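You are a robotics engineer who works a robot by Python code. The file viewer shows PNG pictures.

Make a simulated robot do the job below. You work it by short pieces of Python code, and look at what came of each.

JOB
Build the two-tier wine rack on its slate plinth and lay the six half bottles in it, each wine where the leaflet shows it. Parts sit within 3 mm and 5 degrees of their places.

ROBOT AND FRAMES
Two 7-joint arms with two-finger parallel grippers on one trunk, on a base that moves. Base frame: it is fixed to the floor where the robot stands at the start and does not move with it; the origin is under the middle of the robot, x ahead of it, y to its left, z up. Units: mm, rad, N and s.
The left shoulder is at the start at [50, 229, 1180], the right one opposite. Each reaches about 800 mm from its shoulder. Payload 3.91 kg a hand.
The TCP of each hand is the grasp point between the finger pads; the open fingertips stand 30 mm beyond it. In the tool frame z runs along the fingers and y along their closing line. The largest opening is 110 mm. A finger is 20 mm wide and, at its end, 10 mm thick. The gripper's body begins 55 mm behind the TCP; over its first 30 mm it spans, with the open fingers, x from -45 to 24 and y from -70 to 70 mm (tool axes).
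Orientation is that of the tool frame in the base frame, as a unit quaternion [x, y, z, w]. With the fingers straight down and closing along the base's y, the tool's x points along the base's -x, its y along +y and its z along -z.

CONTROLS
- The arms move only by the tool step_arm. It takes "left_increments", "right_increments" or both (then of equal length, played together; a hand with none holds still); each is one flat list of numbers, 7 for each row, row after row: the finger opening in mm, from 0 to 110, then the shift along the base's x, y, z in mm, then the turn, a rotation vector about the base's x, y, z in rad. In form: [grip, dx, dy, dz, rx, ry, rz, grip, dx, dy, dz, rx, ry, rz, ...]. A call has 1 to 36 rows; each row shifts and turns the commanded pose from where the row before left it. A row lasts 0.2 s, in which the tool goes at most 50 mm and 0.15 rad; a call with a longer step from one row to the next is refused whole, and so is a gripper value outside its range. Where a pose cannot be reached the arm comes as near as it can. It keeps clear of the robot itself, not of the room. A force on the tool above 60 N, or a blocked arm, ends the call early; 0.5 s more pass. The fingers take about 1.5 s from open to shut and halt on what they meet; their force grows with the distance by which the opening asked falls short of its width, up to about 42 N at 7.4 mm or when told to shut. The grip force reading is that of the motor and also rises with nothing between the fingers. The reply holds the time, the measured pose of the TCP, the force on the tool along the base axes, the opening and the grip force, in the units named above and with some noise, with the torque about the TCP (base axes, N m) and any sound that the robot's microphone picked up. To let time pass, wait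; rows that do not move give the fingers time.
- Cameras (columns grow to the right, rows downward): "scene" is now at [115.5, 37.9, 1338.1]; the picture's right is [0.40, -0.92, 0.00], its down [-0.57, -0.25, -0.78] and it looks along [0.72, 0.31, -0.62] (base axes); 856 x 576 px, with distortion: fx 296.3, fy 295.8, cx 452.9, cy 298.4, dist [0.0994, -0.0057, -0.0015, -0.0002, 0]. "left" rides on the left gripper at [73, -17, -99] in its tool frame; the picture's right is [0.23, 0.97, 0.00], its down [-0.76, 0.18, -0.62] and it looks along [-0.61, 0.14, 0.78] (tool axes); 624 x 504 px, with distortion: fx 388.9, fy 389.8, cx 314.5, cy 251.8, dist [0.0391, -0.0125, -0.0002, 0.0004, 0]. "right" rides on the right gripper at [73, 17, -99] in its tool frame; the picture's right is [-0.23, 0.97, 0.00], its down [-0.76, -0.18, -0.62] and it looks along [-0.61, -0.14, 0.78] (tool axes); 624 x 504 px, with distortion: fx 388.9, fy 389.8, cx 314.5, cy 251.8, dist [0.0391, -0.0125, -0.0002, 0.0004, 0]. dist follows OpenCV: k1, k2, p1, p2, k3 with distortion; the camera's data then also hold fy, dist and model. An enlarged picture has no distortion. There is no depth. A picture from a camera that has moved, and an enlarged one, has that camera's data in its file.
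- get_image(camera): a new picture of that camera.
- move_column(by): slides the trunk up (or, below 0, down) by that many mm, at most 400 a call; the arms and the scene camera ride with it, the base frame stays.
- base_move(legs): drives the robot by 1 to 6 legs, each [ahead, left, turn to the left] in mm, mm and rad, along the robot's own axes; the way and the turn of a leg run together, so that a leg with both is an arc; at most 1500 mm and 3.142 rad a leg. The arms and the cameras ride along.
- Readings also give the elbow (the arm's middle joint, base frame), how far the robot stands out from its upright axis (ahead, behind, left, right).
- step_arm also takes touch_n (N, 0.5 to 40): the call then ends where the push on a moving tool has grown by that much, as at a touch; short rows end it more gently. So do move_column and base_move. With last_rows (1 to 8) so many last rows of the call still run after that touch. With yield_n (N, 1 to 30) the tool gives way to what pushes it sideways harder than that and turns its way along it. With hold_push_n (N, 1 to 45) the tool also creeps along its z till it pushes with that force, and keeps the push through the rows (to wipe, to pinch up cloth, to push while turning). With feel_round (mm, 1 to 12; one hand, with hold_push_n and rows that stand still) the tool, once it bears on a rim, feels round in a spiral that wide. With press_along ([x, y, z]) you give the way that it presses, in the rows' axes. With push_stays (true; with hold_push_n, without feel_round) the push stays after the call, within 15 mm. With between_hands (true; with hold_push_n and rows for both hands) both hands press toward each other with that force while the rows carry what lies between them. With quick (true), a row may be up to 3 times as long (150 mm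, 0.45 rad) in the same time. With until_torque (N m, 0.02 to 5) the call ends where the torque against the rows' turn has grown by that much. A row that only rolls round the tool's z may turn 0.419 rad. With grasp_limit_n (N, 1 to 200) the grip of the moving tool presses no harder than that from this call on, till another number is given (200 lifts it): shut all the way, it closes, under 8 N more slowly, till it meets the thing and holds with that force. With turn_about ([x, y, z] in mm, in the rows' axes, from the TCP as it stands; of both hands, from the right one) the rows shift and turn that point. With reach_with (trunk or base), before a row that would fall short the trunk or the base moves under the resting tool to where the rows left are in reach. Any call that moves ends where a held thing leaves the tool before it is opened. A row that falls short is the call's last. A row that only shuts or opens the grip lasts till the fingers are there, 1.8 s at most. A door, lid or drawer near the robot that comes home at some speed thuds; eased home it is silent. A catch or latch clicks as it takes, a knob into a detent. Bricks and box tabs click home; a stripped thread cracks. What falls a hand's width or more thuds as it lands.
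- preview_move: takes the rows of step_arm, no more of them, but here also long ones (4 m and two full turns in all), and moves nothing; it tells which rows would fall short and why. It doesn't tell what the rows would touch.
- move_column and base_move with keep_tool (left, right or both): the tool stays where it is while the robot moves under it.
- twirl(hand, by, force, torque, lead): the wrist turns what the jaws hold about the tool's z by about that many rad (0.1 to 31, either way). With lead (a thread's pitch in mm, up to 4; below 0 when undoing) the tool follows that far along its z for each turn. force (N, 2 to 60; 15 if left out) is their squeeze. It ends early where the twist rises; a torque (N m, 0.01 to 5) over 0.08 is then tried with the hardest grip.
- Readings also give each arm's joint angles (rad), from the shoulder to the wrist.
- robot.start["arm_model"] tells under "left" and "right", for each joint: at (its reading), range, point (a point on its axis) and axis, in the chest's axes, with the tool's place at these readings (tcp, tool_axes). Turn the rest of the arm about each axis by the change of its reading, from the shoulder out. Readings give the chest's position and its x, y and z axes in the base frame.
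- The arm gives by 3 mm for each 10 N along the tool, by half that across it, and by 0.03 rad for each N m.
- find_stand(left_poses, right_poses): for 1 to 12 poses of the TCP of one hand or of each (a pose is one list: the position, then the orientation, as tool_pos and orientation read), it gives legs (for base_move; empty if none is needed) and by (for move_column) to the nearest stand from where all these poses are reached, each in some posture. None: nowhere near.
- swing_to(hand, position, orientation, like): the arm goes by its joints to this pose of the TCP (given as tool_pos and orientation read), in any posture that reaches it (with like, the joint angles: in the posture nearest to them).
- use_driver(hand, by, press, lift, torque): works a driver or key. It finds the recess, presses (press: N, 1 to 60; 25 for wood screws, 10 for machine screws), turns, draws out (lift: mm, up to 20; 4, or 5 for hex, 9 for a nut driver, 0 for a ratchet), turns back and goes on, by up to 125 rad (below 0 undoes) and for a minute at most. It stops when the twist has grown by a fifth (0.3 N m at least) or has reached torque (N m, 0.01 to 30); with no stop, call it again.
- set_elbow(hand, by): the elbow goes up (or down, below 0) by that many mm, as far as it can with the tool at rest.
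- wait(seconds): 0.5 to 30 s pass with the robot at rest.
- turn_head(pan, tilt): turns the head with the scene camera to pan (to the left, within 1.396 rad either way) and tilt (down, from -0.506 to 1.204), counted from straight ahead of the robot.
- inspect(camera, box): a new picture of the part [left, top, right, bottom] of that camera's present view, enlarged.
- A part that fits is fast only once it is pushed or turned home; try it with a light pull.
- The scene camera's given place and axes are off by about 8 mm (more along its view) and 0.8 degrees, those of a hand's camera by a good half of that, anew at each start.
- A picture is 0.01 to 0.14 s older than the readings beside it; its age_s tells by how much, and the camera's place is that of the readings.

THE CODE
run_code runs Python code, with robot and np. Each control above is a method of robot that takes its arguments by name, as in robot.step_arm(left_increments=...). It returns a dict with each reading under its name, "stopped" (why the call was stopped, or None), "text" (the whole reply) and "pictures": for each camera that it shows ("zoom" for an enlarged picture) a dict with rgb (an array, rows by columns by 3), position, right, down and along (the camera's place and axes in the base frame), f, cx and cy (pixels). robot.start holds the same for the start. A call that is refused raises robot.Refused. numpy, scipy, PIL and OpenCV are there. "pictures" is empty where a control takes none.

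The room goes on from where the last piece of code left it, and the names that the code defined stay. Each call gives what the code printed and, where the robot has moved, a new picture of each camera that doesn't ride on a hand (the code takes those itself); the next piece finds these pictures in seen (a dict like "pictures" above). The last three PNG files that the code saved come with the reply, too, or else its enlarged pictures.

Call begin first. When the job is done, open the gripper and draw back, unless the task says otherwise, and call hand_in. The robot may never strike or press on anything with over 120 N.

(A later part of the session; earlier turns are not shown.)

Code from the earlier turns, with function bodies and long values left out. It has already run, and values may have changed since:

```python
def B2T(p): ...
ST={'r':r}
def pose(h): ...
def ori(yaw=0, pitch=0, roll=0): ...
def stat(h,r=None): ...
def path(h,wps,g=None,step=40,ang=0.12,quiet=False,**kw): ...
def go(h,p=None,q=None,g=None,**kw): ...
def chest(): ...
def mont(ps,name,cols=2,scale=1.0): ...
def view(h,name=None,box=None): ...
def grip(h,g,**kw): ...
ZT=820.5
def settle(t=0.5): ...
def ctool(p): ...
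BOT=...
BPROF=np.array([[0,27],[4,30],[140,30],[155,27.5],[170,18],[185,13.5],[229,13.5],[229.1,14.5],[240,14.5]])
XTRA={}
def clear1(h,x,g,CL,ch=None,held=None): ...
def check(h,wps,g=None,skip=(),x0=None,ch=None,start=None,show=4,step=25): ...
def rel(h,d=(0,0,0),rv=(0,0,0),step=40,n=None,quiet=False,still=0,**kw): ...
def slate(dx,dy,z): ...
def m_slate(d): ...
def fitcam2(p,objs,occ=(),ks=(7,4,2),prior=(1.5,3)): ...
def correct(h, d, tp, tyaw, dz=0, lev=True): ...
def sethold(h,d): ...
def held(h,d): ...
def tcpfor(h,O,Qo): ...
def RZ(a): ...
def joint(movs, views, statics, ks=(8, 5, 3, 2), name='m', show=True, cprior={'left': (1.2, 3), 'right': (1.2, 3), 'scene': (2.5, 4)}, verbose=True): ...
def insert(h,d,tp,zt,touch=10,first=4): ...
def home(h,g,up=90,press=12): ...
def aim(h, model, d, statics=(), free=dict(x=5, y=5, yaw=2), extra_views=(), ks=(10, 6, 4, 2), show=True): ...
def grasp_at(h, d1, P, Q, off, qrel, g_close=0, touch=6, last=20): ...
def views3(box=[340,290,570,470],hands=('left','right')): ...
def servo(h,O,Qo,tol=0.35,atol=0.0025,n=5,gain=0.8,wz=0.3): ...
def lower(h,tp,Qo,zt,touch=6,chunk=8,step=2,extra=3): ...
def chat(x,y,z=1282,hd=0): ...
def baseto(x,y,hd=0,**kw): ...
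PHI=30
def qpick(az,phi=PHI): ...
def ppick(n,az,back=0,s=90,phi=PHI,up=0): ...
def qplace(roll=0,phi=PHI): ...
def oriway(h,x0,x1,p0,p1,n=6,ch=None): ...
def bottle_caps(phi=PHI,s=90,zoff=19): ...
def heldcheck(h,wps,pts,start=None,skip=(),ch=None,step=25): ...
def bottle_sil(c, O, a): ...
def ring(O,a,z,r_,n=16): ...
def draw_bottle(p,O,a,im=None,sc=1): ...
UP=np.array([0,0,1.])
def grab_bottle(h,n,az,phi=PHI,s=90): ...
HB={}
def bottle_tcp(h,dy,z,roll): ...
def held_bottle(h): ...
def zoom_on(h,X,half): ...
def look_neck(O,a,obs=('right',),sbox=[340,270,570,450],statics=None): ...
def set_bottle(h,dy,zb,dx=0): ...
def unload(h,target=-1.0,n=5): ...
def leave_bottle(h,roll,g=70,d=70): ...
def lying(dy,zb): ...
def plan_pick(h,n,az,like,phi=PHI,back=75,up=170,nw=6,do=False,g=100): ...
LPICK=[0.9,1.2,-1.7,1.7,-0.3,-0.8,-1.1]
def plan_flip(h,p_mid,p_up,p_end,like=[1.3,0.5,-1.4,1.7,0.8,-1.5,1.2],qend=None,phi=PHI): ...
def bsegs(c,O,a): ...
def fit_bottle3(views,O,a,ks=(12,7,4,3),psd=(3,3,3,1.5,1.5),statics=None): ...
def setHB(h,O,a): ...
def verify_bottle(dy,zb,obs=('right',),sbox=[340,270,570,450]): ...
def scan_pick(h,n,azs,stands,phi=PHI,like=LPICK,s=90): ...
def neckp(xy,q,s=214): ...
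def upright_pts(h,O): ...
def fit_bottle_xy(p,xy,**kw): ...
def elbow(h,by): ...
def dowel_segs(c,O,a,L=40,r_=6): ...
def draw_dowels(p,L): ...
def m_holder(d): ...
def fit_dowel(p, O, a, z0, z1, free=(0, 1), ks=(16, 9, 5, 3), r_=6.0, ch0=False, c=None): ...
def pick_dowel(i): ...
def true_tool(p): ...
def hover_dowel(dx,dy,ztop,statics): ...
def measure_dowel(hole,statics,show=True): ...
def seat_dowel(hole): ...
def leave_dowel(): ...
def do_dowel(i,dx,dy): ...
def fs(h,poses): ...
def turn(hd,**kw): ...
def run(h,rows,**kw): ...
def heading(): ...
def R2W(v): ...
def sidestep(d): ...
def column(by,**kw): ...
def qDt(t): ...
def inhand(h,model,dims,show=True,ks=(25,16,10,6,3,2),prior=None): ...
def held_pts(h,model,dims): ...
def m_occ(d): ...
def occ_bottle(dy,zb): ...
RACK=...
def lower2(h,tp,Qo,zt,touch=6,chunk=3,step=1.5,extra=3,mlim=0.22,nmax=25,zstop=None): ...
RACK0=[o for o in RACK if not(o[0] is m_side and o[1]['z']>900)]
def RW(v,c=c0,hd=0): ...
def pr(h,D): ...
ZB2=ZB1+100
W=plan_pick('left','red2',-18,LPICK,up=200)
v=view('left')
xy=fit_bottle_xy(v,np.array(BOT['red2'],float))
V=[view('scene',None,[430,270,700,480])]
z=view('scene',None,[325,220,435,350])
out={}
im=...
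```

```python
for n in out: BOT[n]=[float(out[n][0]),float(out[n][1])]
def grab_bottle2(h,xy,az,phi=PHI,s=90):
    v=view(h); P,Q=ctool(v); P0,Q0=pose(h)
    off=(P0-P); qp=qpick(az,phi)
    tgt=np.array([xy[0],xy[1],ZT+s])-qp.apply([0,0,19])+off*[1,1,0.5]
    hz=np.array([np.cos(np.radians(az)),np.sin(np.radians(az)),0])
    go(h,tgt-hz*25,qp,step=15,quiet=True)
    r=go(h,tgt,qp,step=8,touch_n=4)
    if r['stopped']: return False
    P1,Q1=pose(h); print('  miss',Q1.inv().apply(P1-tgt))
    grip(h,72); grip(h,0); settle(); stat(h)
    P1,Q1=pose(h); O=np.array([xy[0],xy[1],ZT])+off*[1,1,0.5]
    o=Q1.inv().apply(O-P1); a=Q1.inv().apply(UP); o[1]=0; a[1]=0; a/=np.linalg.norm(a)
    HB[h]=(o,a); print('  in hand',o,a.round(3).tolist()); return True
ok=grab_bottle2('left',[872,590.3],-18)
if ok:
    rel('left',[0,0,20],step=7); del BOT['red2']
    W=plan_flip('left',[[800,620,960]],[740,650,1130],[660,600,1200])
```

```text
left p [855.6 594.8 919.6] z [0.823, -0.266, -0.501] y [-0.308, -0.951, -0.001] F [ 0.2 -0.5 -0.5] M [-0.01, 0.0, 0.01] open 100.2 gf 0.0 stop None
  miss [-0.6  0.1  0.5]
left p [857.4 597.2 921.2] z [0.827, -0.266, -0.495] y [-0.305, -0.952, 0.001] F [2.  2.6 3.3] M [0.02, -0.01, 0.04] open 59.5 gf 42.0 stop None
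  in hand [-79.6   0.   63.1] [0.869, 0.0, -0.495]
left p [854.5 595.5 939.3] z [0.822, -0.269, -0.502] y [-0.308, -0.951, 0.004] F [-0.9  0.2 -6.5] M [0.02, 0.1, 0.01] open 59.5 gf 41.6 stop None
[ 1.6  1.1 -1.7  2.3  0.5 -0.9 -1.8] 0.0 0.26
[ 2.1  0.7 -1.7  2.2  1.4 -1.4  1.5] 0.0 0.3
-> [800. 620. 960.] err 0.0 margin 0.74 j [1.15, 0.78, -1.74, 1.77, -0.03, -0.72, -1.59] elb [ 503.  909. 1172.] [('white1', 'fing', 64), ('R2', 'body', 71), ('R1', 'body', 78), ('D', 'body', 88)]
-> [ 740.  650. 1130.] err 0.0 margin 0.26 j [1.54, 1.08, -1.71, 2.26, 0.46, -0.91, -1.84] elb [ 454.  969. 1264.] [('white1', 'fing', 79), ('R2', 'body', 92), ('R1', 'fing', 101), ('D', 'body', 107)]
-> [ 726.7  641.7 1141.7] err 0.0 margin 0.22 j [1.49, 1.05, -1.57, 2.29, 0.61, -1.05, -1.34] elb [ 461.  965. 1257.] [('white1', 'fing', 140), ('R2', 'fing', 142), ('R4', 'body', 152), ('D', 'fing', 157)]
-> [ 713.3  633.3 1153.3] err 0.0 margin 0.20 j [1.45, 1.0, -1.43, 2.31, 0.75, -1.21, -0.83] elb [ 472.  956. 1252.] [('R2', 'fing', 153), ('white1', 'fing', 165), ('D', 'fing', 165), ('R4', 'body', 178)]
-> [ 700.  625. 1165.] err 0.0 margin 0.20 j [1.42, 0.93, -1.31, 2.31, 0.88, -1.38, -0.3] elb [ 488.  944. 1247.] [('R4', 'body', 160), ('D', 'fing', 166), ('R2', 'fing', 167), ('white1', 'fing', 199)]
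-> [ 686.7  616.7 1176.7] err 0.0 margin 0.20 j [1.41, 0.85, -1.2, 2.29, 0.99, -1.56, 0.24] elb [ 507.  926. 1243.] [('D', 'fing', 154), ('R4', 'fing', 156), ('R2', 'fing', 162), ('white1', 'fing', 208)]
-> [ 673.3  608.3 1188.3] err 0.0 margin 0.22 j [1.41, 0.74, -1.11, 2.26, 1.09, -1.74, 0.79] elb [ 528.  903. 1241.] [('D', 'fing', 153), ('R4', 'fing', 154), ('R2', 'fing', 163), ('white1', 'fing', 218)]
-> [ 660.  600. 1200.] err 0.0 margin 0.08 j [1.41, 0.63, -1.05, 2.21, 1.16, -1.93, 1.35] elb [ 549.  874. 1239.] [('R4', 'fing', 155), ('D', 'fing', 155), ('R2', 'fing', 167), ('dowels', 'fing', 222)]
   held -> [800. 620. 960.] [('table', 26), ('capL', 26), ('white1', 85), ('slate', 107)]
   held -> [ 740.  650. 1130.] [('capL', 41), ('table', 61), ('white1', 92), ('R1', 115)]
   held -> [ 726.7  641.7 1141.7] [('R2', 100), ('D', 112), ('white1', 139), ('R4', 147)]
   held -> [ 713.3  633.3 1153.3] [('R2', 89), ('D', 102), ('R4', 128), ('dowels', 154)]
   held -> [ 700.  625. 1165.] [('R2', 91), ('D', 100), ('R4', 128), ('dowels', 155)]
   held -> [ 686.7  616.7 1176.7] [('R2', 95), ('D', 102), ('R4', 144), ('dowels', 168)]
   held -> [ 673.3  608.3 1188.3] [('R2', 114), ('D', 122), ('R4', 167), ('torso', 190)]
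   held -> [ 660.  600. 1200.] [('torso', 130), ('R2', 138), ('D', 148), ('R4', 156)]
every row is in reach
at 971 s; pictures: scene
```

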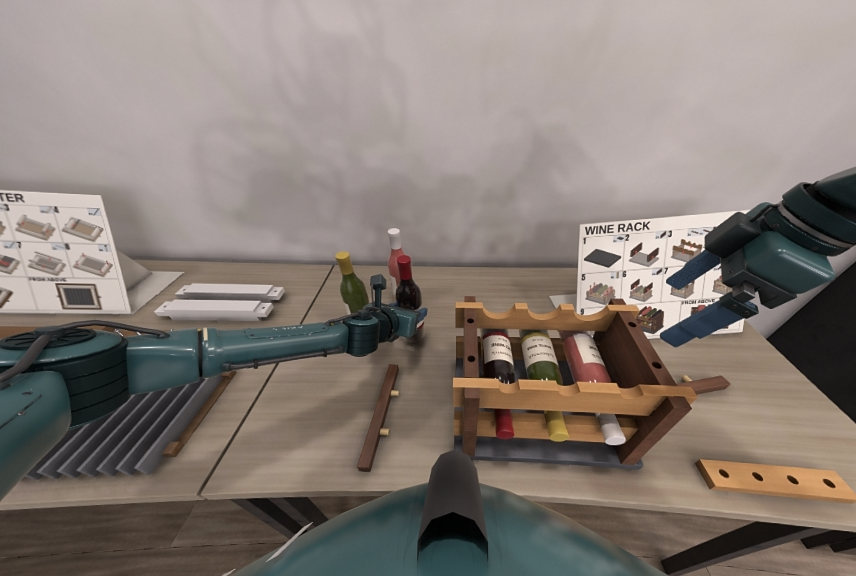

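```python
W=plan_flip('left',[[835,605,985]],[770,640,1120],[700,610,1175])
path('left',W,step=25,ang=0.1)
print(ST['r']['left_joint angles'],B2T(ST['r']['left_elbow']))
elbow('left',60)
x=np.array(ST['r']['left_joint angles']); P,Q=pose('left'); c0=chest()[0]
ph,qh=bottle_tcp('left',-85,ZB2+50,-32); pe,qe=bottle_tcp('left',-85,ZB2,-32); print(ph,pe)
for bx,by in [(178,300),(178,200),(178,100)]:
    print(bx,by); check('left',[(ph+[0,0,30],qh),(pe,qe)],g=70,x0=x,ch=chat(bx,by,1275),start=(P+[bx-c0[0],by-c0[1],0],Q))
```

```text
[ 1.6  1.  -1.8  2.1  0.4 -0.9 -1.8] 0.0 0.38
[ 1.9  0.7 -1.7  2.1  1.3 -1.4  1.4] 0.0 0.4
-> [835. 605. 985.] err 0.0 margin 0.82 j [1.25, 0.7, -1.75, 1.68, 0.1, -0.69, -1.65] elb [ 525.  891. 1189.] [('white1', 'fing', 63), ('R2', 'body', 68), ('R1', 'body', 75), ('D', 'body', 83)]
-> [ 770.  640. 1120.] err 0.0 margin 0.38 j [1.55, 0.99, -1.75, 2.14, 0.45, -0.87, -1.82] elb [ 477.  954. 1265.] [('white1', 'fing', 74), ('R2', 'body', 78), ('D', 'body', 95), ('R1', 'fing', 102)]
-> [ 758.3  635.  1129.2] err 0.0 margin 0.34 j [1.48, 0.97, -1.6, 2.17, 0.58, -1.02, -1.35] elb [ 481.  950. 1254.] [('white1', 'fing', 116), ('R2', 'fing', 129), ('D', 'fing', 144), ('R4', 'body', 152)]
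-> [ 746.7  630.  1138.3] err 0.0 margin 0.33 j [1.42, 0.93, -1.46, 2.19, 0.7, -1.18, -0.86] elb [ 489.  943. 1244.] [('white1', 'fing', 135), ('R2', 'fing', 140), ('D', 'fing', 153), ('R4', 'body', 177)]
-> [ 735.   625.  1147.5] err 0.0 margin 0.32 j [1.38, 0.88, -1.33, 2.19, 0.81, -1.34, -0.35] elb [ 499.  932. 1236.] [('R2', 'fing', 149), ('R4', 'body', 151), ('D', 'body', 160), ('white1', 'fing', 166)]
-> [ 723.3  620.  1156.7] err 0.0 margin 0.33 j [1.34, 0.81, -1.21, 2.17, 0.9, -1.51, 0.16] elb [ 513.  918. 1227.] [('R2', 'fing', 139), ('D', 'fing', 146), ('R4', 'body', 149), ('white1', 'fing', 173)]
-> [ 711.7  615.  1165.8] err 0.0 margin 0.32 j [1.32, 0.73, -1.11, 2.15, 0.98, -1.69, 0.68] elb [ 527.  899. 1219.] [('R2', 'fing', 138), ('D', 'fing', 144), ('R4', 'fing', 158), ('white1', 'fing', 178)]
-> [ 700.  610. 1175.] err 0.0 margin 0.14 j [1.3, 0.64, -1.02, 2.11, 1.03, -1.87, 1.2] elb [ 542.  876. 1212.] [('R2', 'fing', 140), ('D', 'fing', 146), ('R4', 'fing', 159), ('white1', 'fing', 193)]
   held -> [835. 605. 985.] [('table', 34), ('capL', 66), ('white1', 84), ('rose2', 100)]
   held -> [ 770.  640. 1120.] [('capL', 77), ('table', 84), ('white1', 85), ('R1', 114)]
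   held -> [ 758.3  635.  1129.2] [('R2', 89), ('D', 106), ('white1', 119), ('R1', 139)]
   held -> [ 746.7  630.  1138.3] [('R2', 77), ('D', 92), ('white1', 137), ('R1', 140)]
   held -> [ 735.   625.  1147.5] [('R2', 77), ('D', 91), ('R1', 142), ('dowels', 145)]
   held -> [ 723.3  620.  1156.7] [('R2', 79), ('D', 93), ('dowels', 158), ('R1', 160)]
   held -> [ 711.7  615.  1165.8] [('R2', 99), ('D', 110), ('white1', 173), ('R4', 174)]
   held -> [ 700.  610. 1175.] [('R2', 125), ('D', 137), ('R4', 153), ('white1', 158)]
every row is in reach
left p [ 699.5  608.8 1174.7] z [0.496, -0.006, -0.869] y [0.017, 1.0, 0.003] F [ 0.2  0.1 -7.4] M [-0.02, 0.05, -0.01] open 59.5 gf 41.6 stop None
[1.374, 0.665, -1.119, 2.107, 1.079, -1.801, 1.237] [ 540.3  883.8 1233.6]
  elbow [ 534.5  897.  1295.8] [1.651, 0.728, -1.424, 2.101, 1.213, -1.597, 1.326]
[ 703.3  233.  1108.1] [ 703.3  233.  1058.1]
178 300
-> [ 703.3  233.  1138.1] err 0.0 margin 0.45 j [1.41, 0.32, -1.37, 1.69, 1.01, -1.12, 1.55] elb [ 526.  607. 1232.] [('R2', 'fing', 59), ('C', 'fing', 82), ('D', 'fing', 88), ('R4', 'body', 100)]
-> [ 703.3  233.  1058.1] err 0.0 margin 0.72 j [1.28, 0.32, -1.46, 1.66, 0.86, -1.0, 1.58] elb [ 516.  607. 1190.] [('C', 'fing', 9), ('R2', 'fing', 29), ('b1R', 'fing', 40), ('R4', 'cam', 42)]
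178 200
-> [ 703.3  233.  1138.1] err 0.0 margin 0.46 j [1.39, 0.62, -1.34, 1.86, 1.12, -1.07, 1.41] elb [ 488.  593. 1232.] [('R2', 'fing', 59), ('C', 'fing', 82), ('R4', 'body', 100), ('b1R', 'fing', 116)]
-> [ 703.3  233.  1058.1] err 0.0 margin 0.66 j [1.24, 0.62, -1.41, 1.83, 0.96, -0.94, 1.43] elb [ 479.  592. 1193.] [('C', 'fing', 9), ('R2', 'fing', 29), ('b1R', 'fing', 40), ('R4', 'cam', 42)]
178 100
-> [ 703.3  233.  1138.1] err 0.0 margin 0.44 j [1.37, 0.9, -1.31, 1.92, 1.3, -0.99, 1.18] elb [ 432.  560. 1238.] [('R2', 'fing', 59), ('C', 'fing', 82), ('R4', 'body', 100), ('b1R', 'fing', 116)]
-> [ 703.3  233.  1058.1] err 0.0 margin 0.59 j [1.22, 0.9, -1.38, 1.89, 1.15, -0.84, 1.19] elb [ 426.  559. 1207.] [('C', 'fing', 9), ('R2', 'fing', 29), ('b1R', 'fing', 40), ('R4', 'cam', 42)]
at 982 s; pictures: scene
```

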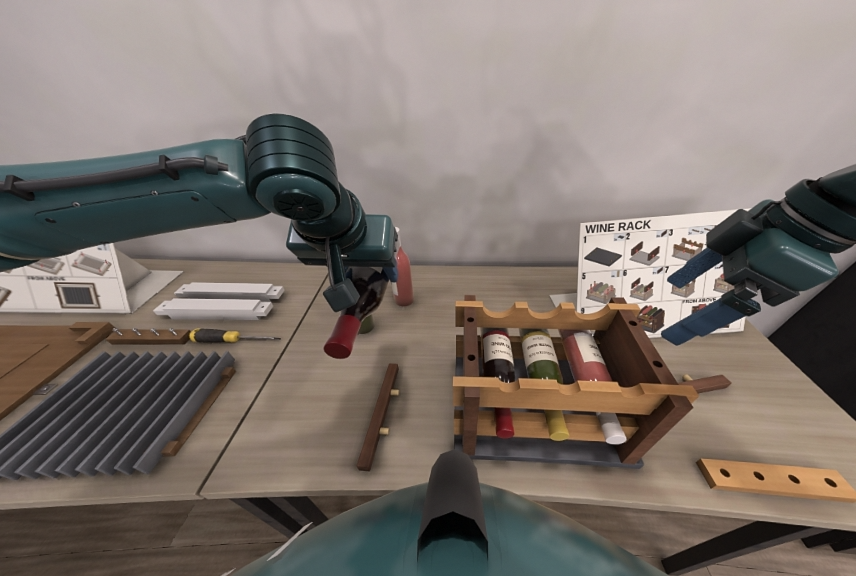

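```python
baseto(178,230,0)
ph,qh=bottle_tcp('left',-85,ZB2+35,-32)
WL=[(ph+[0,0,45],qh),(ph,qh)]; check('left',WL,g=60); heldcheck('left',WL,bottle_caps())
WR=[([625,30,1150],ori(85,35))]; check('right',WR)
path('right',WR); path('left',WL,step=20)
SBOX=[310,225,550,430]
O,a=held_bottle('left'); V,Zs=look_neck(O,a,sbox=SBOX)
O2,a2=fit_bottle3(V+Zs,O,a); print(O,O2,a2.round(4).tolist(),slate(125,-85,ZB2))
mont([draw_bottle(p,O2,a2) for p in V+Zs],'m')
```

```text
base [ 177.3  236.7 1272.5] hd -0.0 dt 2.8 None ['stops so far: 1']
-> [ 703.3  233.  1138.1] err 0.0 margin 0.44 j [1.4, 0.51, -1.34, 1.81, 1.08, -1.1, 1.47] elb [ 505.  599. 1229.] [('R2', 'fing', 62), ('C', 'fing', 80), ('R4', 'body', 100), ('D', 'fing', 103)]
-> [ 703.3  233.  1093.1] err 0.0 margin 0.71 j [1.32, 0.51, -1.39, 1.8, 0.99, -1.03, 1.48] elb [ 500.  600. 1206.] [('R2', 'fing', 30), ('C', 'fing', 40), ('R4', 'body', 66), ('b1R', 'fing', 74)]
   held -> [ 703.3  233.  1138.1] [('R2', 55), ('C', 61), ('R4', 67), ('D', 112)]
   held -> [ 703.3  233.  1093.1] [('R2', 17), ('R4', 25), ('C', 26), ('b1R', 74)]
-> [ 625.   30. 1150.] err 0.0 margin 0.49 j [1.29, 1.08, -1.12, 1.85, 1.92, -1.35, -0.75] elb [ 384. -258. 1237.] [('R4', 'fing', 121), ('C', 'fing', 132), ('R2', 'fing', 140), ('R3', 'fing', 202)]
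right p [ 624.8   29.6 1147.7] z [0.046, 0.574, -0.818] y [-0.997, 0.083, 0.003] F [-0.1  0.7 -0.1] M [-0.01, -0.01, -0.01] open 109.8 gf 0.0 stop None
left p [ 702.8  234.6 1093.3] z [0.487, -0.467, -0.738] y [0.009, 0.848, -0.531] F [ 0.4  0.3 -7.2] M [0.07, 0.07, -0.02] open 59.5 gf 42.2 stop None
 cams [[1.3, -2.7, -0.1, 3.0, 1.3, 1.6], [1.8, -1.9, 0.6, -0.7, 1.7, 1.1]] med 0.32 n 1621
  bottle shift [ 1.1 -2.1  0.2  0.5 -1.3] sd [0.1 0.2 0.2 0.2 0.2] med 0.45 n 326
[ 803.1  225.2 1080. ] [ 804.2  222.8 1081. ] [-0.9999, 0.0158, -0.0058] [ 803.6  223.4 1045.1]
at 989 s; pictures: scene, m.png
```

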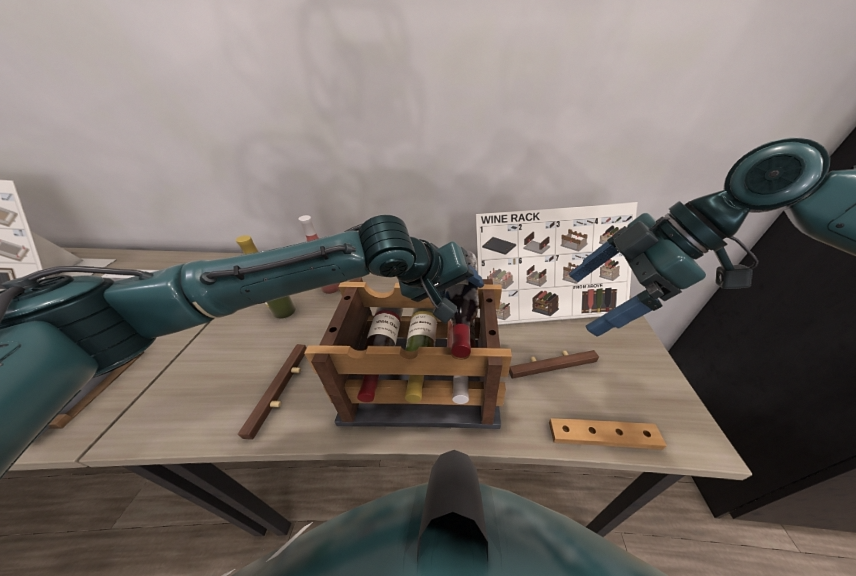

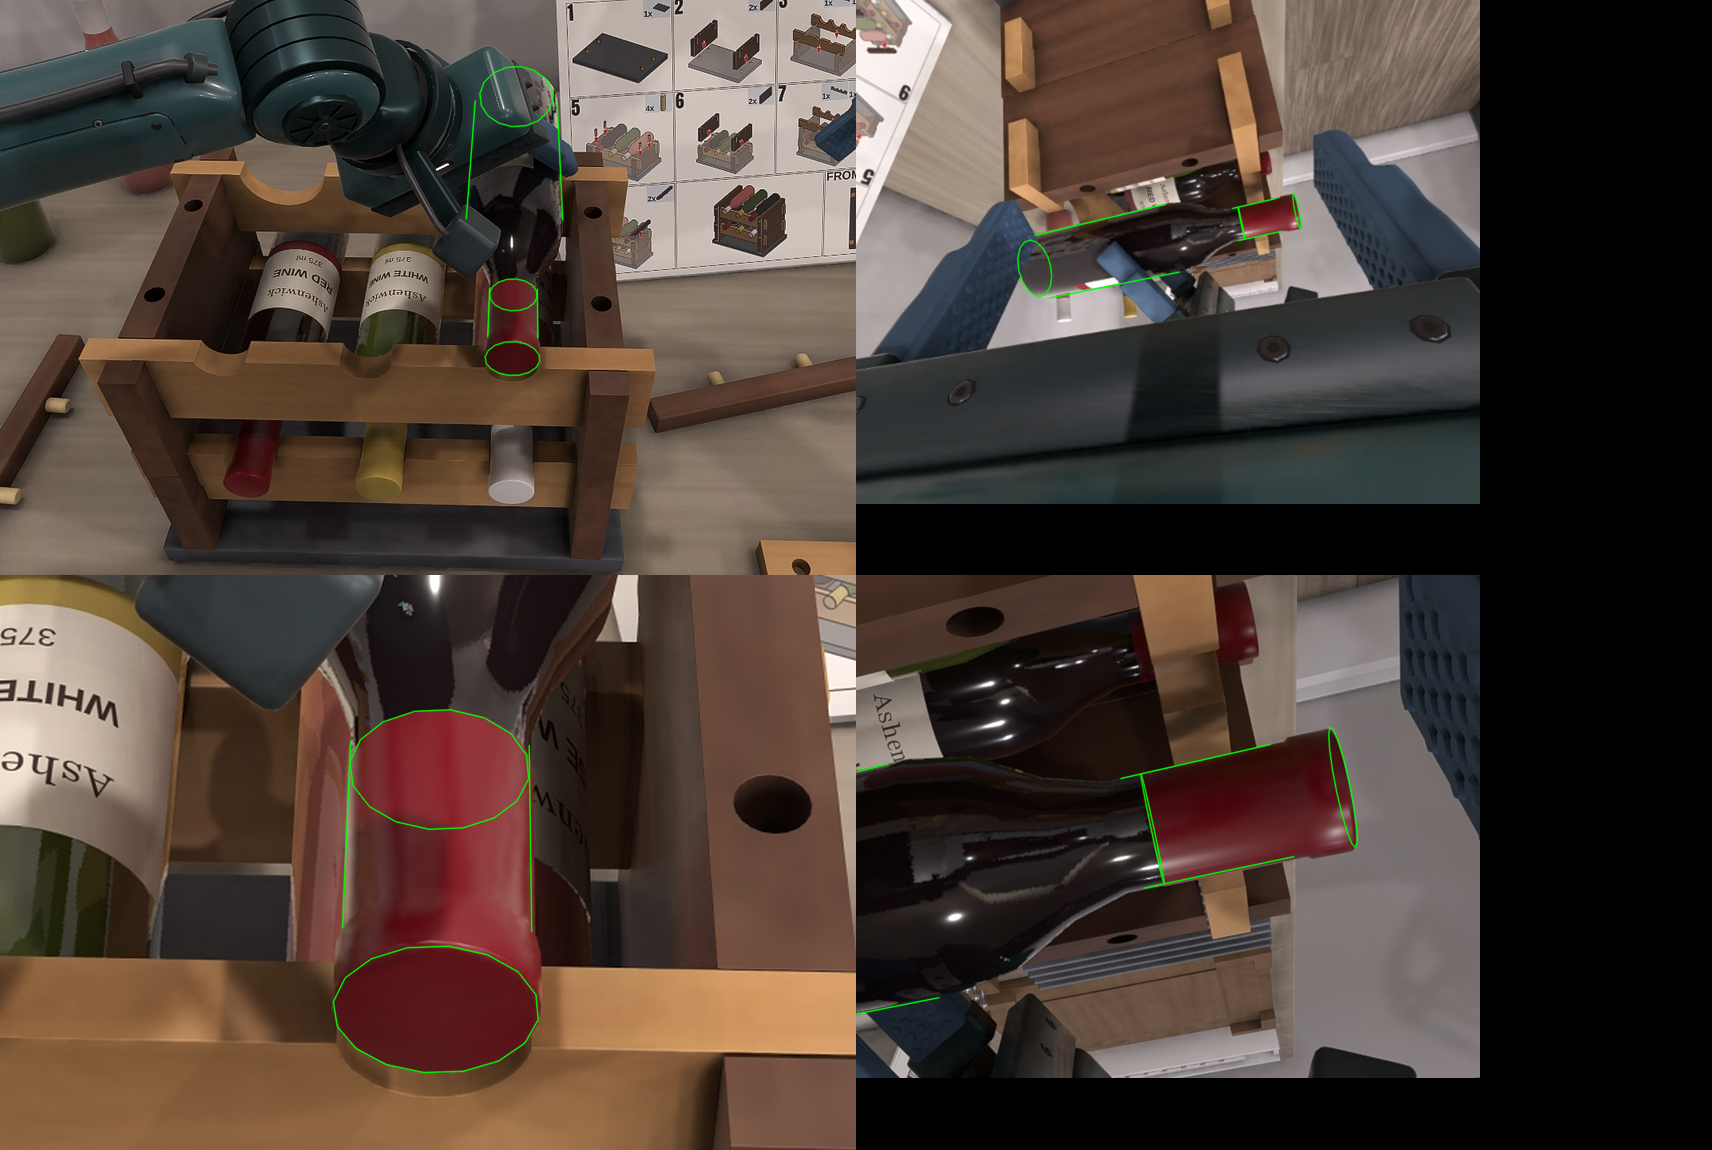

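```python
setHB('left',O2,a2)
ok=set_bottle('left',-85,ZB2); print(ok)
if ok: unload('left')
```

```text
err [ 0.3 -0.6 25.1] F [-0.6  0.4 -7.3] M [0.06, 0.06, 0.03]
   err [-0.   0.4 16.3] F [ 0.2 -0.4 -6. ] M [0.04, 0.06, 0.01]
   err [-0.   1.7  7.1] F [ 0.8  0.1 -7.2] M [0.1, 0.07, 0.01]
   err [ 0.1 -0.5  1.9] F [ 0.3 -0.3 -7. ] M [0.07, 0.07, -0.01]
   err [-0.2 -0.2  0.1] F [-1.2  0.3 -1.7] M [0.05, -0.12, 0.01]
True
   F [-0.4  0.5 -1.7] M [0.01, -0.11, 0.03] O [ 803.4  223.1 1045.9]
at 998 s; pictures: scene
```

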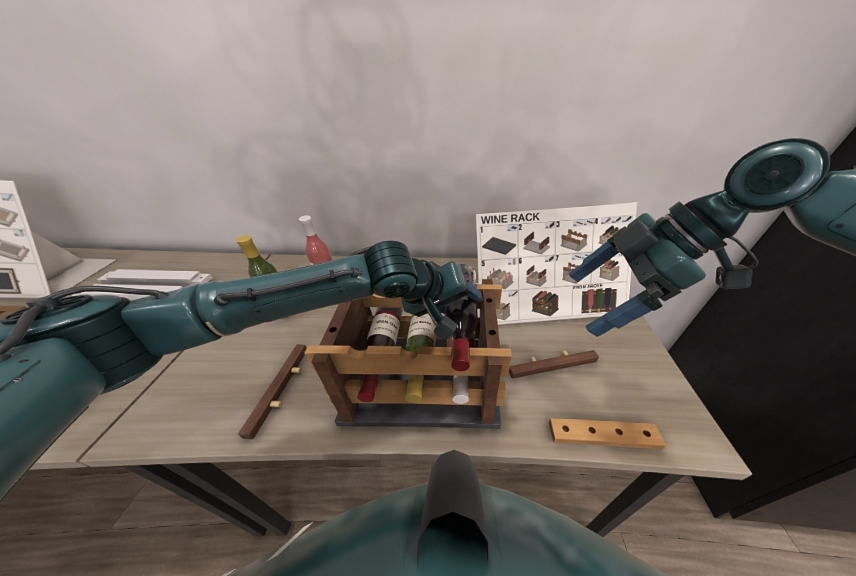

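```python
leave_bottle('left',-32,g=70,d=80)
rel('left',[-10,40,40],step=20)
verify_bottle(-85,ZB2,sbox=SBOX)
XTRA['b2R']=lying(-85,ZB2); RACK+=occ_bottle(-85,ZB2); RACK0+=occ_bottle(-85,ZB2)
```

```text
left p [ 702.1  234.9 1058.1] z [0.487, -0.468, -0.737] y [0.007, 0.846, -0.533] F [-1.4  0.6  1. ] M [-0.04, 0.03, -0.01] open 70.3 gf 0.1 stop None
left p [ 702.4  277.8 1123.7] z [0.487, -0.468, -0.737] y [0.007, 0.846, -0.533] F [ 0.6  0.3 -0.2] M [-0.03, 0.02, 0.01] open 70.3 gf 0.0 stop None
left p [ 690.5  317.4 1163.3] z [0.487, -0.47, -0.736] y [0.01, 0.846, -0.534] F [ 0.3 -0.3 -0.2] M [0.02, 0.01, 0.0] open 70.3 gf 0.0 stop None
 cams [[0.6, -3.2, -0.1, 3.5, 0.4, 2.5], [2.5, -0.4, 1.5, -1.6, 0.4, 1.0]] med 0.34 n 1709
  bottle shift [-0.1 -0.2  0.2 -0.  -0.4] sd [0.1 0.1 0.2 0.2 0.2] med 0.47 n 323
  lies: base err [-0.1 -0.2  0.5] top err [-0.1 -0.2 -0.2]
at 1004 s; pictures: scene, m.png
```

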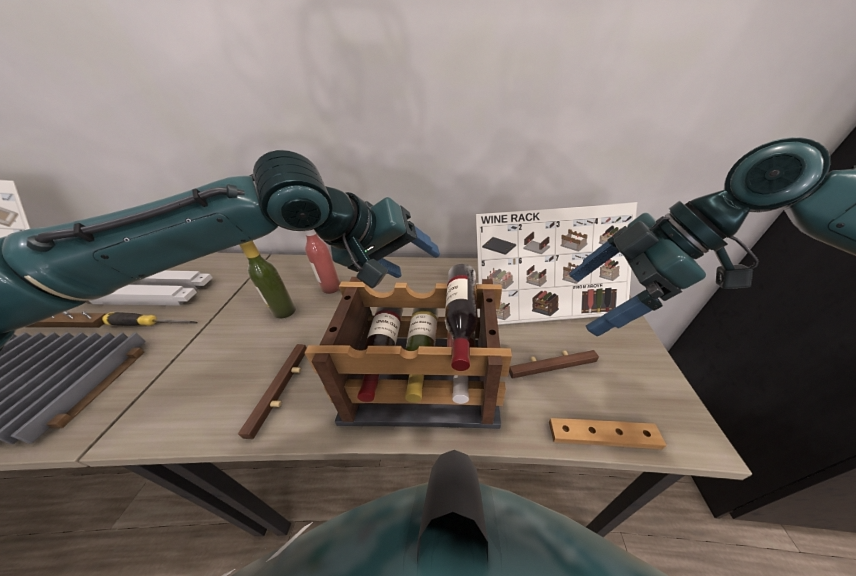

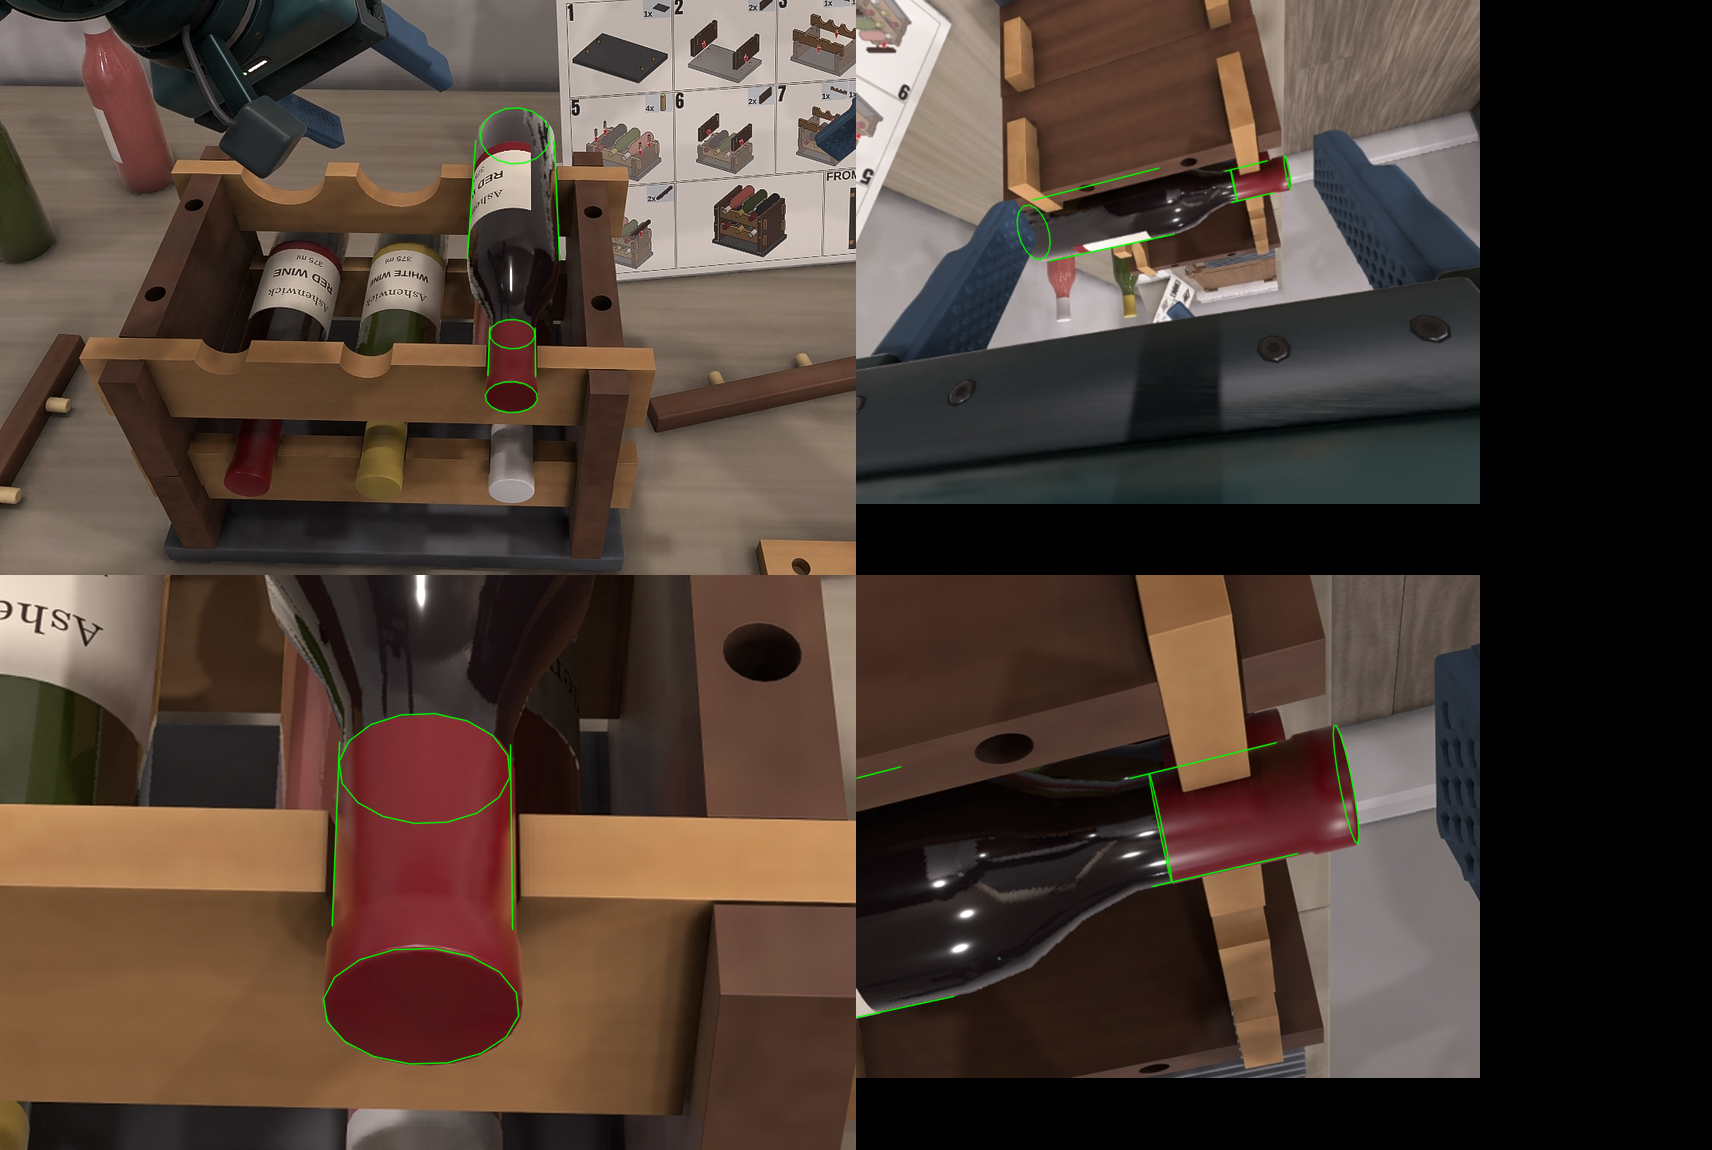

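```python
path('right',[([550,-60,1175],ori(50,25))])
path('left',[([620,440,1190],ori(-10,25))],g=90)
scan_pick('left','rose2',[14,18,22],[(300,380,1275)])
baseto(300,380,0)
W=plan_pick('left','rose2',18,LPICK,up=215,back=60,g=90)
```

```text
right p [ 548.6  -59.9 1174.8] z [0.275, 0.323, -0.906] y [-0.763, 0.646, -0.002] F [ 0.3 -0.   0.2] M [-0.01, -0.02, 0.04] open 109.8 gf 0.0 stop None
left p [ 621.3  440.2 1191.2] z [0.412, -0.074, -0.908] y [0.174, 0.985, -0.001] F [ 0.4 -0.9 -0.5] M [-0.02, 0.04, 0.0] open 90.6 gf 0.1 stop None
(300, 380, 1275) 14 err 0 m 0.85 [ 1.   0.4 -1.5  1.   0.  -0.7 -1.6] [ 599.  725. 1130.] [('white1', 'fing', 20), ('table', 'any', 75)] | pre [('white1', 'fing', 18), ('R2', 'wrist', 54)]
(300, 380, 1275) 18 err 0 m 0.81 [ 1.   0.4 -1.5  0.9  0.  -0.8 -1.5] [ 603.  715. 1129.] [('white1', 'fing', 23), ('table', 'any', 75)] | pre [('white1', 'fing', 23), ('R2', 'wrist', 39)]
(300, 380, 1275) 22 err 0 m 0.77 [ 1.   0.4 -1.5  0.9  0.  -0.9 -1.5] [ 607.  703. 1128.] [('white1', 'fing', 28), ('R2', 'fore', 69)] | pre [('R2', 'wrist', 26), ('white1', 'fing', 28)]
base [ 298.2  376.3 1277.4] hd 0.1 dt 2.0 None ['stops so far: 1']
pick [ 1.   0.4 -1.5  0.9  0.  -0.8 -1.5] 0.0 0.8 [ 601.   709.3 1130.8]
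high [ 1.4  0.7 -1.4  1.7  0.4 -1.3 -1.7] 0.0 0.68 [ 591.   792.  1228.2]
-> [ 774.4  586.  1181.6] err 0.0 margin 0.38 j [1.6, 0.97, -1.36, 2.1, 1.24, -1.51, 0.53] elb [ 539.  850. 1287.] [('R2', 'fing', 114), ('D', 'fing', 125), ('white1', 'fing', 161), ('R4', 'fing', 180)]
-> [ 806.7  590.5 1172.3] err 0.0 margin 0.43 j [1.61, 0.93, -1.45, 2.04, 1.09, -1.45, 0.12] elb [ 548.  843. 1288.] [('R2', 'fing', 110), ('D', 'fing', 121), ('white1', 'fing', 151), ('R4', 'fing', 182)]
-> [ 839.1  595.1 1162.9] err 0.0 margin 0.49 j [1.63, 0.88, -1.56, 1.98, 0.94, -1.39, -0.29] elb [ 559.  833. 1291.] [('R2', 'fing', 113), ('D', 'fing', 124), ('white1', 'fing', 148), ('rose2', 'fing', 158)]
-> [ 871.4  599.6 1153.6] err 0.0 margin 0.55 j [1.67, 0.83, -1.68, 1.89, 0.81, -1.32, -0.69] elb [ 571.  821. 1297.] [('white1', 'fing', 105), ('R2', 'body', 125), ('rose2', 'fing', 136), ('D', 'body', 136)]
-> [ 903.8  604.2 1144.3] err 0.0 margin 0.64 j [1.71, 0.75, -1.82, 1.8, 0.68, -1.25, -1.07] elb [ 585.  804. 1306.] [('white1', 'fing', 77), ('rose2', 'fing', 111), ('R2', 'body', 134), ('D', 'body', 148)]
-> [ 936.1  608.7 1135. ] err 0.0 margin 0.60 j [1.75, 0.67, -1.97, 1.68, 0.57, -1.18, -1.44] elb [ 600.  783. 1316.] [('white1', 'fing', 72), ('rose2', 'fing', 82), ('D', 'body', 128), ('R2', 'body', 131)]
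-> [945.6 611.8 940. ] err 0.0 margin 0.51 j [1.36, 0.5, -2.06, 1.32, 0.22, -1.0, -1.14] elb [ 620.  738. 1209.] [('white1', 'fing', 28), ('rose2', 'fing', 34), ('R2', 'wrist', 37), ('D', 'wrist', 53)]
-> [955.2 614.9 920. ] err 0.0 margin 0.50 j [1.31, 0.46, -2.06, 1.22, 0.2, -0.94, -1.12] elb [ 622.  727. 1196.] [('rose2', 'fing', 27), ('white1', 'fing', 28), ('R2', 'wrist', 42), ('D', 'wrist', 56)]
-> [1002.7  630.3  920. ] err 0.0 margin 0.51 j [1.29, 0.36, -2.05, 0.92, 0.28, -0.75, -1.2] elb [ 630.  698. 1187.] [('white1', 'body', 25), ('R2', 'wrist', 57), ('D', 'wrist', 68), ('table', 'any', 75)]
every row is in reach
at 1009 s; pictures: scene
```

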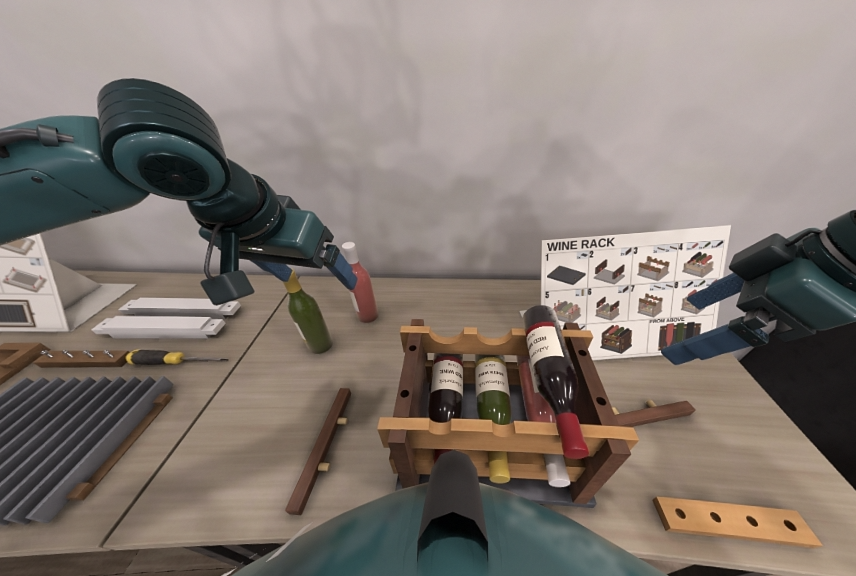

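```python
path('left',W[:6],g=90,step=30)
print(ST['r']['left_joint angles'],B2T(ST['r']['left_elbow']))
check('left',W[6:],g=90)
r=path('left',[(W[5][0]*0.5+W[6][0]*0.5,W[6][1])],step=20)
r=path('left',W[6:],step=10,touch_n=4)
V=[view('scene',None,[370,290,660,520])]; joint([],V,RACK,ks=(8,5,3,2),show=False)
z=view('scene',None,[270,225,400,360]); z['extra']=V[0]['extra']; v=view('left')
O,a=fit_bottle3([z],np.array([*BOT['rose2'],ZT]),UP+np.array([1e-4,0,0]),ks=(15,9,5,3),psd=(5,5,0.3,0.2,0.2),statics=RACK); print(O,BOT)
mont([draw_bottle(z,O,UP),draw_bottle(v,O,UP)],'m')
```

```text
left p [ 936.3  609.2 1135. ] z [0.825, 0.267, -0.498] y [0.31, -0.951, 0.004] F [-0.4 -0.3  0.7] M [0.02, 0.01, 0.02] open 90.6 gf 0.1 stop None
[1.749, 0.661, -1.972, 1.679, 0.564, -1.175, -1.433] [ 599.9  784.4 1316.8]
-> [945.6 611.8 940. ] err 0.0 margin 0.50 j [1.36, 0.49, -2.06, 1.32, 0.22, -1.0, -1.13] elb [ 621.  738. 1210.] [('white1', 'fing', 28), ('rose2', 'fing', 34), ('R2', 'wrist', 37), ('D', 'wrist', 53)]
-> [955.2 614.9 920. ] err 0.0 margin 0.50 j [1.31, 0.45, -2.07, 1.21, 0.2, -0.94, -1.11] elb [ 622.  727. 1196.] [('rose2', 'fing', 27), ('white1', 'fing', 28), ('R2', 'wrist', 42), ('D', 'wrist', 56)]
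left p [ 940.3  609.7 1038.4] z [0.823, 0.27, -0.5] y [0.309, -0.951, -0.004] F [0.8 1.  0.7] M [-0.04, 0.05, -0.01] open 90.6 gf 0.0 stop None
left p [955.5 614.8 918.2] z [0.822, 0.269, -0.503] y [0.31, -0.951, -0.003] F [-0.3  0.6 -0.5] M [-0.01, 0.02, -0.04] open 90.6 gf 0.1 stop None
 cams [[0.7, -3.0, 0.6, 4.0, 1.4, 2.4]] med 0.31 n 1108
  bottle shift [ 0.   0.3 -0.   0.1 -0. ] sd [0.7 0.4 0.3 0.2 0.2] med 0.48 n 57
[1018.4  635.8  820.5] {'white1': [909.2386278521656, 731.8912916249675], 'rose2': [1018.3590892303384, 635.4317585261738]}
at 1022 s; pictures: scene, m.png
```

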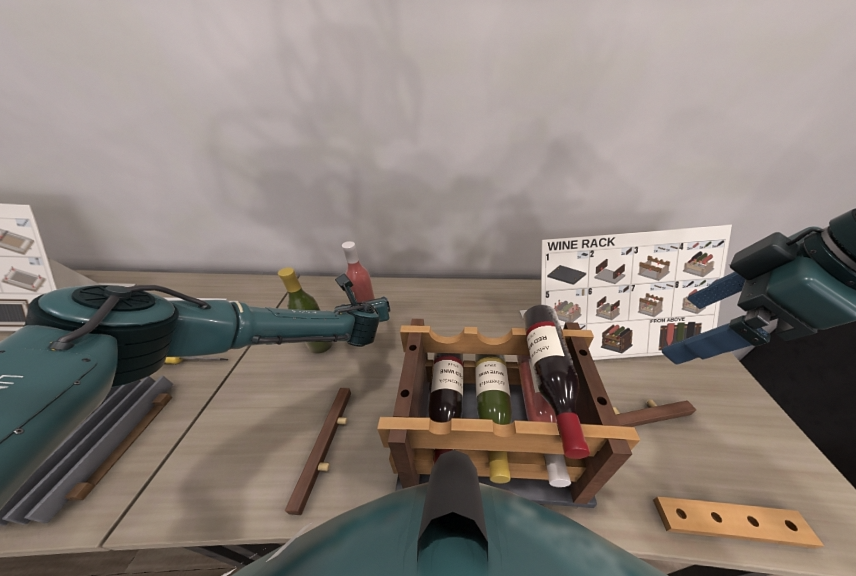

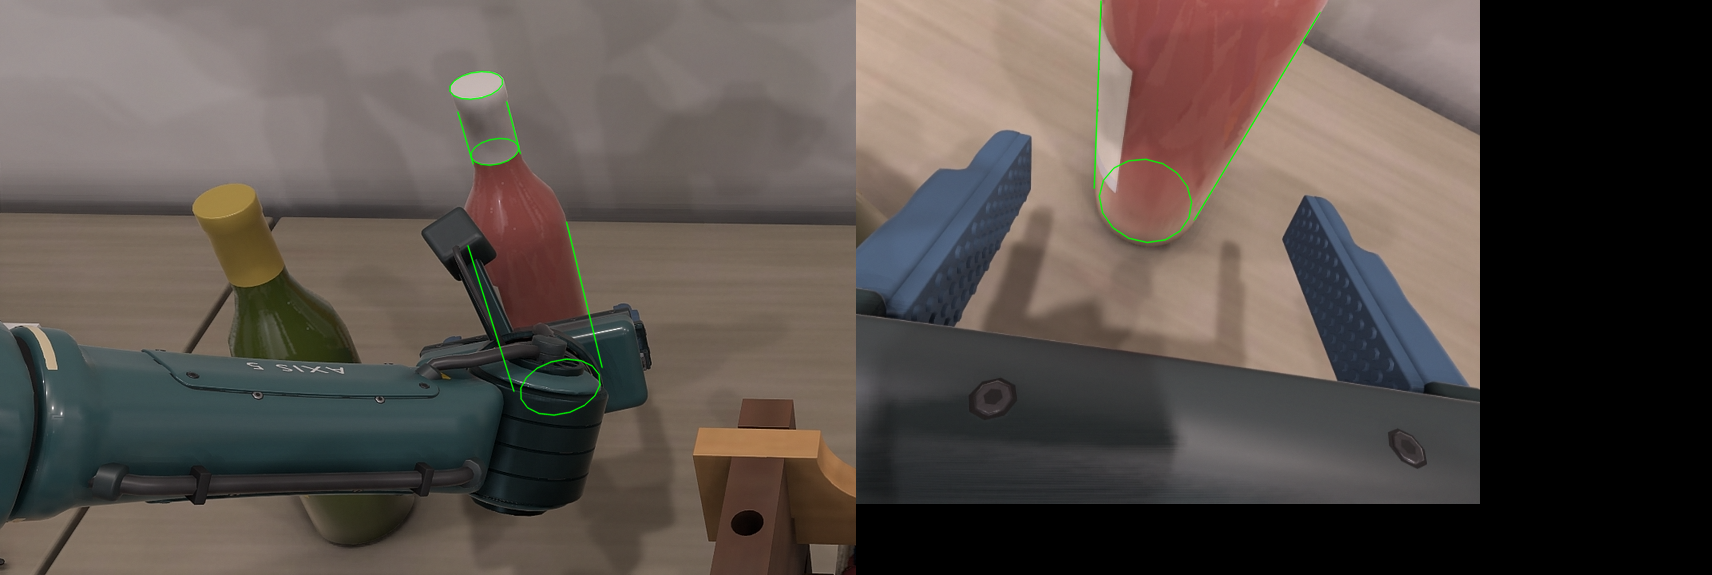

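```python
ok=grab_bottle2('left',[1018.4,635.8],18)
if ok:
    rel('left',[0,0,20],step=7); del BOT['rose2']
    W=plan_flip('left',[[975,610,1050],[940,600,1170]],[850,620,1180],[770,610,1190])
```

```text
left p [1002.3  632.1  921.2] z [0.825, 0.264, -0.499] y [0.307, -0.952, 0.004] F [-0.3 -0.5 -0.6] M [0.02, 0.03, -0.01] open 90.6 gf 0.1 stop None
  miss [ 0.5 -0.4 -1.6]
left p [1004.1  631.4  921.4] z [0.826, 0.261, -0.499] y [0.304, -0.953, 0.005] F [ 1.  -2.  -0.7] M [-0.06, -0.01, -0.05] open 59.4 gf 41.8 stop None
  in hand [-79.4   0.   64.4] [0.866, 0.0, -0.499]
left p [1003.6  632.6  940.2] z [0.822, 0.262, -0.505] y [0.306, -0.952, 0.004] F [ 0.2 -0.3 -6.6] M [-0.03, 0.09, -0.02] open 59.4 gf 42.2 stop None
[ 1.9  0.9 -2.   2.1  0.6 -1.4 -1.4] 0.0 0.45
[ 1.8  1.  -1.6  2.1  1.3 -1.4  1.1] 0.0 0.4
-> [ 975.  610. 1050.] err 0.0 margin 0.53 j [1.58, 0.54, -2.02, 1.41, 0.45, -1.02, -1.35] elb [ 624.  752. 1271.] [('white1', 'body', 27), ('R2', 'wrist', 71), ('D', 'wrist', 79), ('table', 'any', 117)]
-> [ 940.  600. 1170.] err 0.0 margin 0.56 j [1.82, 0.64, -1.95, 1.67, 0.66, -1.2, -1.49] elb [ 601.  779. 1335.] [('white1', 'body', 65), ('R2', 'wrist', 103), ('D', 'body', 104), ('b1L', 'body', 170)]
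-> [ 850.  620. 1180.] err 0.0 margin 0.45 j [1.9, 0.86, -1.97, 2.07, 0.62, -1.36, -1.42] elb [ 557.  829. 1342.] [('white1', 'fing', 109), ('R2', 'body', 140), ('D', 'body', 144), ('R4', 'wrist', 216)]
-> [ 836.7  618.3 1181.7] err 0.0 margin 0.43 j [1.84, 0.89, -1.84, 2.08, 0.73, -1.41, -1.03] elb [ 552.  837. 1329.] [('white1', 'fing', 118), ('R2', 'body', 146), ('D', 'body', 150), ('R4', 'body', 218)]
-> [ 823.3  616.7 1183.3] err 0.0 margin 0.42 j [1.78, 0.92, -1.72, 2.09, 0.84, -1.45, -0.62] elb [ 547.  843. 1319.] [('white1', 'fing', 126), ('R2', 'body', 162), ('D', 'body', 171), ('R4', 'body', 198)]
-> [ 810.  615. 1185.] err 0.0 margin 0.41 j [1.73, 0.95, -1.61, 2.1, 0.95, -1.48, -0.21] elb [ 543.  848. 1310.] [('white1', 'fing', 140), ('R2', 'body', 153), ('D', 'body', 160), ('R4', 'body', 194)]
-> [ 796.7  613.3 1186.7] err 0.0 margin 0.41 j [1.69, 0.98, -1.51, 2.11, 1.05, -1.5, 0.21] elb [ 537.  853. 1302.] [('R2', 'fing', 148), ('white1', 'fing', 156), ('D', 'fing', 160), ('R4', 'body', 199)]
-> [ 783.3  611.7 1188.3] err 0.0 margin 0.40 j [1.65, 1.0, -1.43, 2.11, 1.16, -1.51, 0.63] elb [ 531.  858. 1296.] [('R2', 'fing', 146), ('white1', 'fing', 156), ('D', 'fing', 158), ('R4', 'body', 200)]
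-> [ 770.  610. 1190.] err 0.0 margin 0.40 j [1.62, 1.03, -1.36, 2.11, 1.27, -1.52, 1.05] elb [ 524.  863. 1291.] [('R2', 'fing', 146), ('D', 'fing', 157), ('white1', 'fing', 161), ('R4', 'cam', 204)]
   held -> [ 975.  610. 1050.] [('table', 41), ('white1', 82), ('wall', 181), ('capL', 212)]
   held -> [ 940.  600. 1170.] [('white1', 84), ('table', 149), ('D', 192), ('R2', 195)]
   held -> [ 850.  620. 1180.] [('white1', 75), ('R2', 151), ('D', 158), ('R1', 200)]
   held -> [ 836.7  618.3 1181.7] [('white1', 85), ('R2', 123), ('D', 129), ('R1', 187)]
   held -> [ 823.3  616.7 1183.3] [('white1', 115), ('R2', 115), ('D', 120), ('R1', 185)]
   held -> [ 810.  615. 1185.] [('R2', 116), ('D', 120), ('white1', 132), ('R1', 188)]
   held -> [ 796.7  613.3 1186.7] [('R2', 128), ('D', 129), ('white1', 141), ('R1', 205)]
   held -> [ 783.3  611.7 1188.3] [('R2', 147), ('white1', 148), ('D', 148), ('R4', 215)]
   held -> [ 770.  610. 1190.] [('white1', 135), ('R2', 156), ('D', 164), ('R4', 173)]
every row is in reach
at 1028 s; pictures: scene
```

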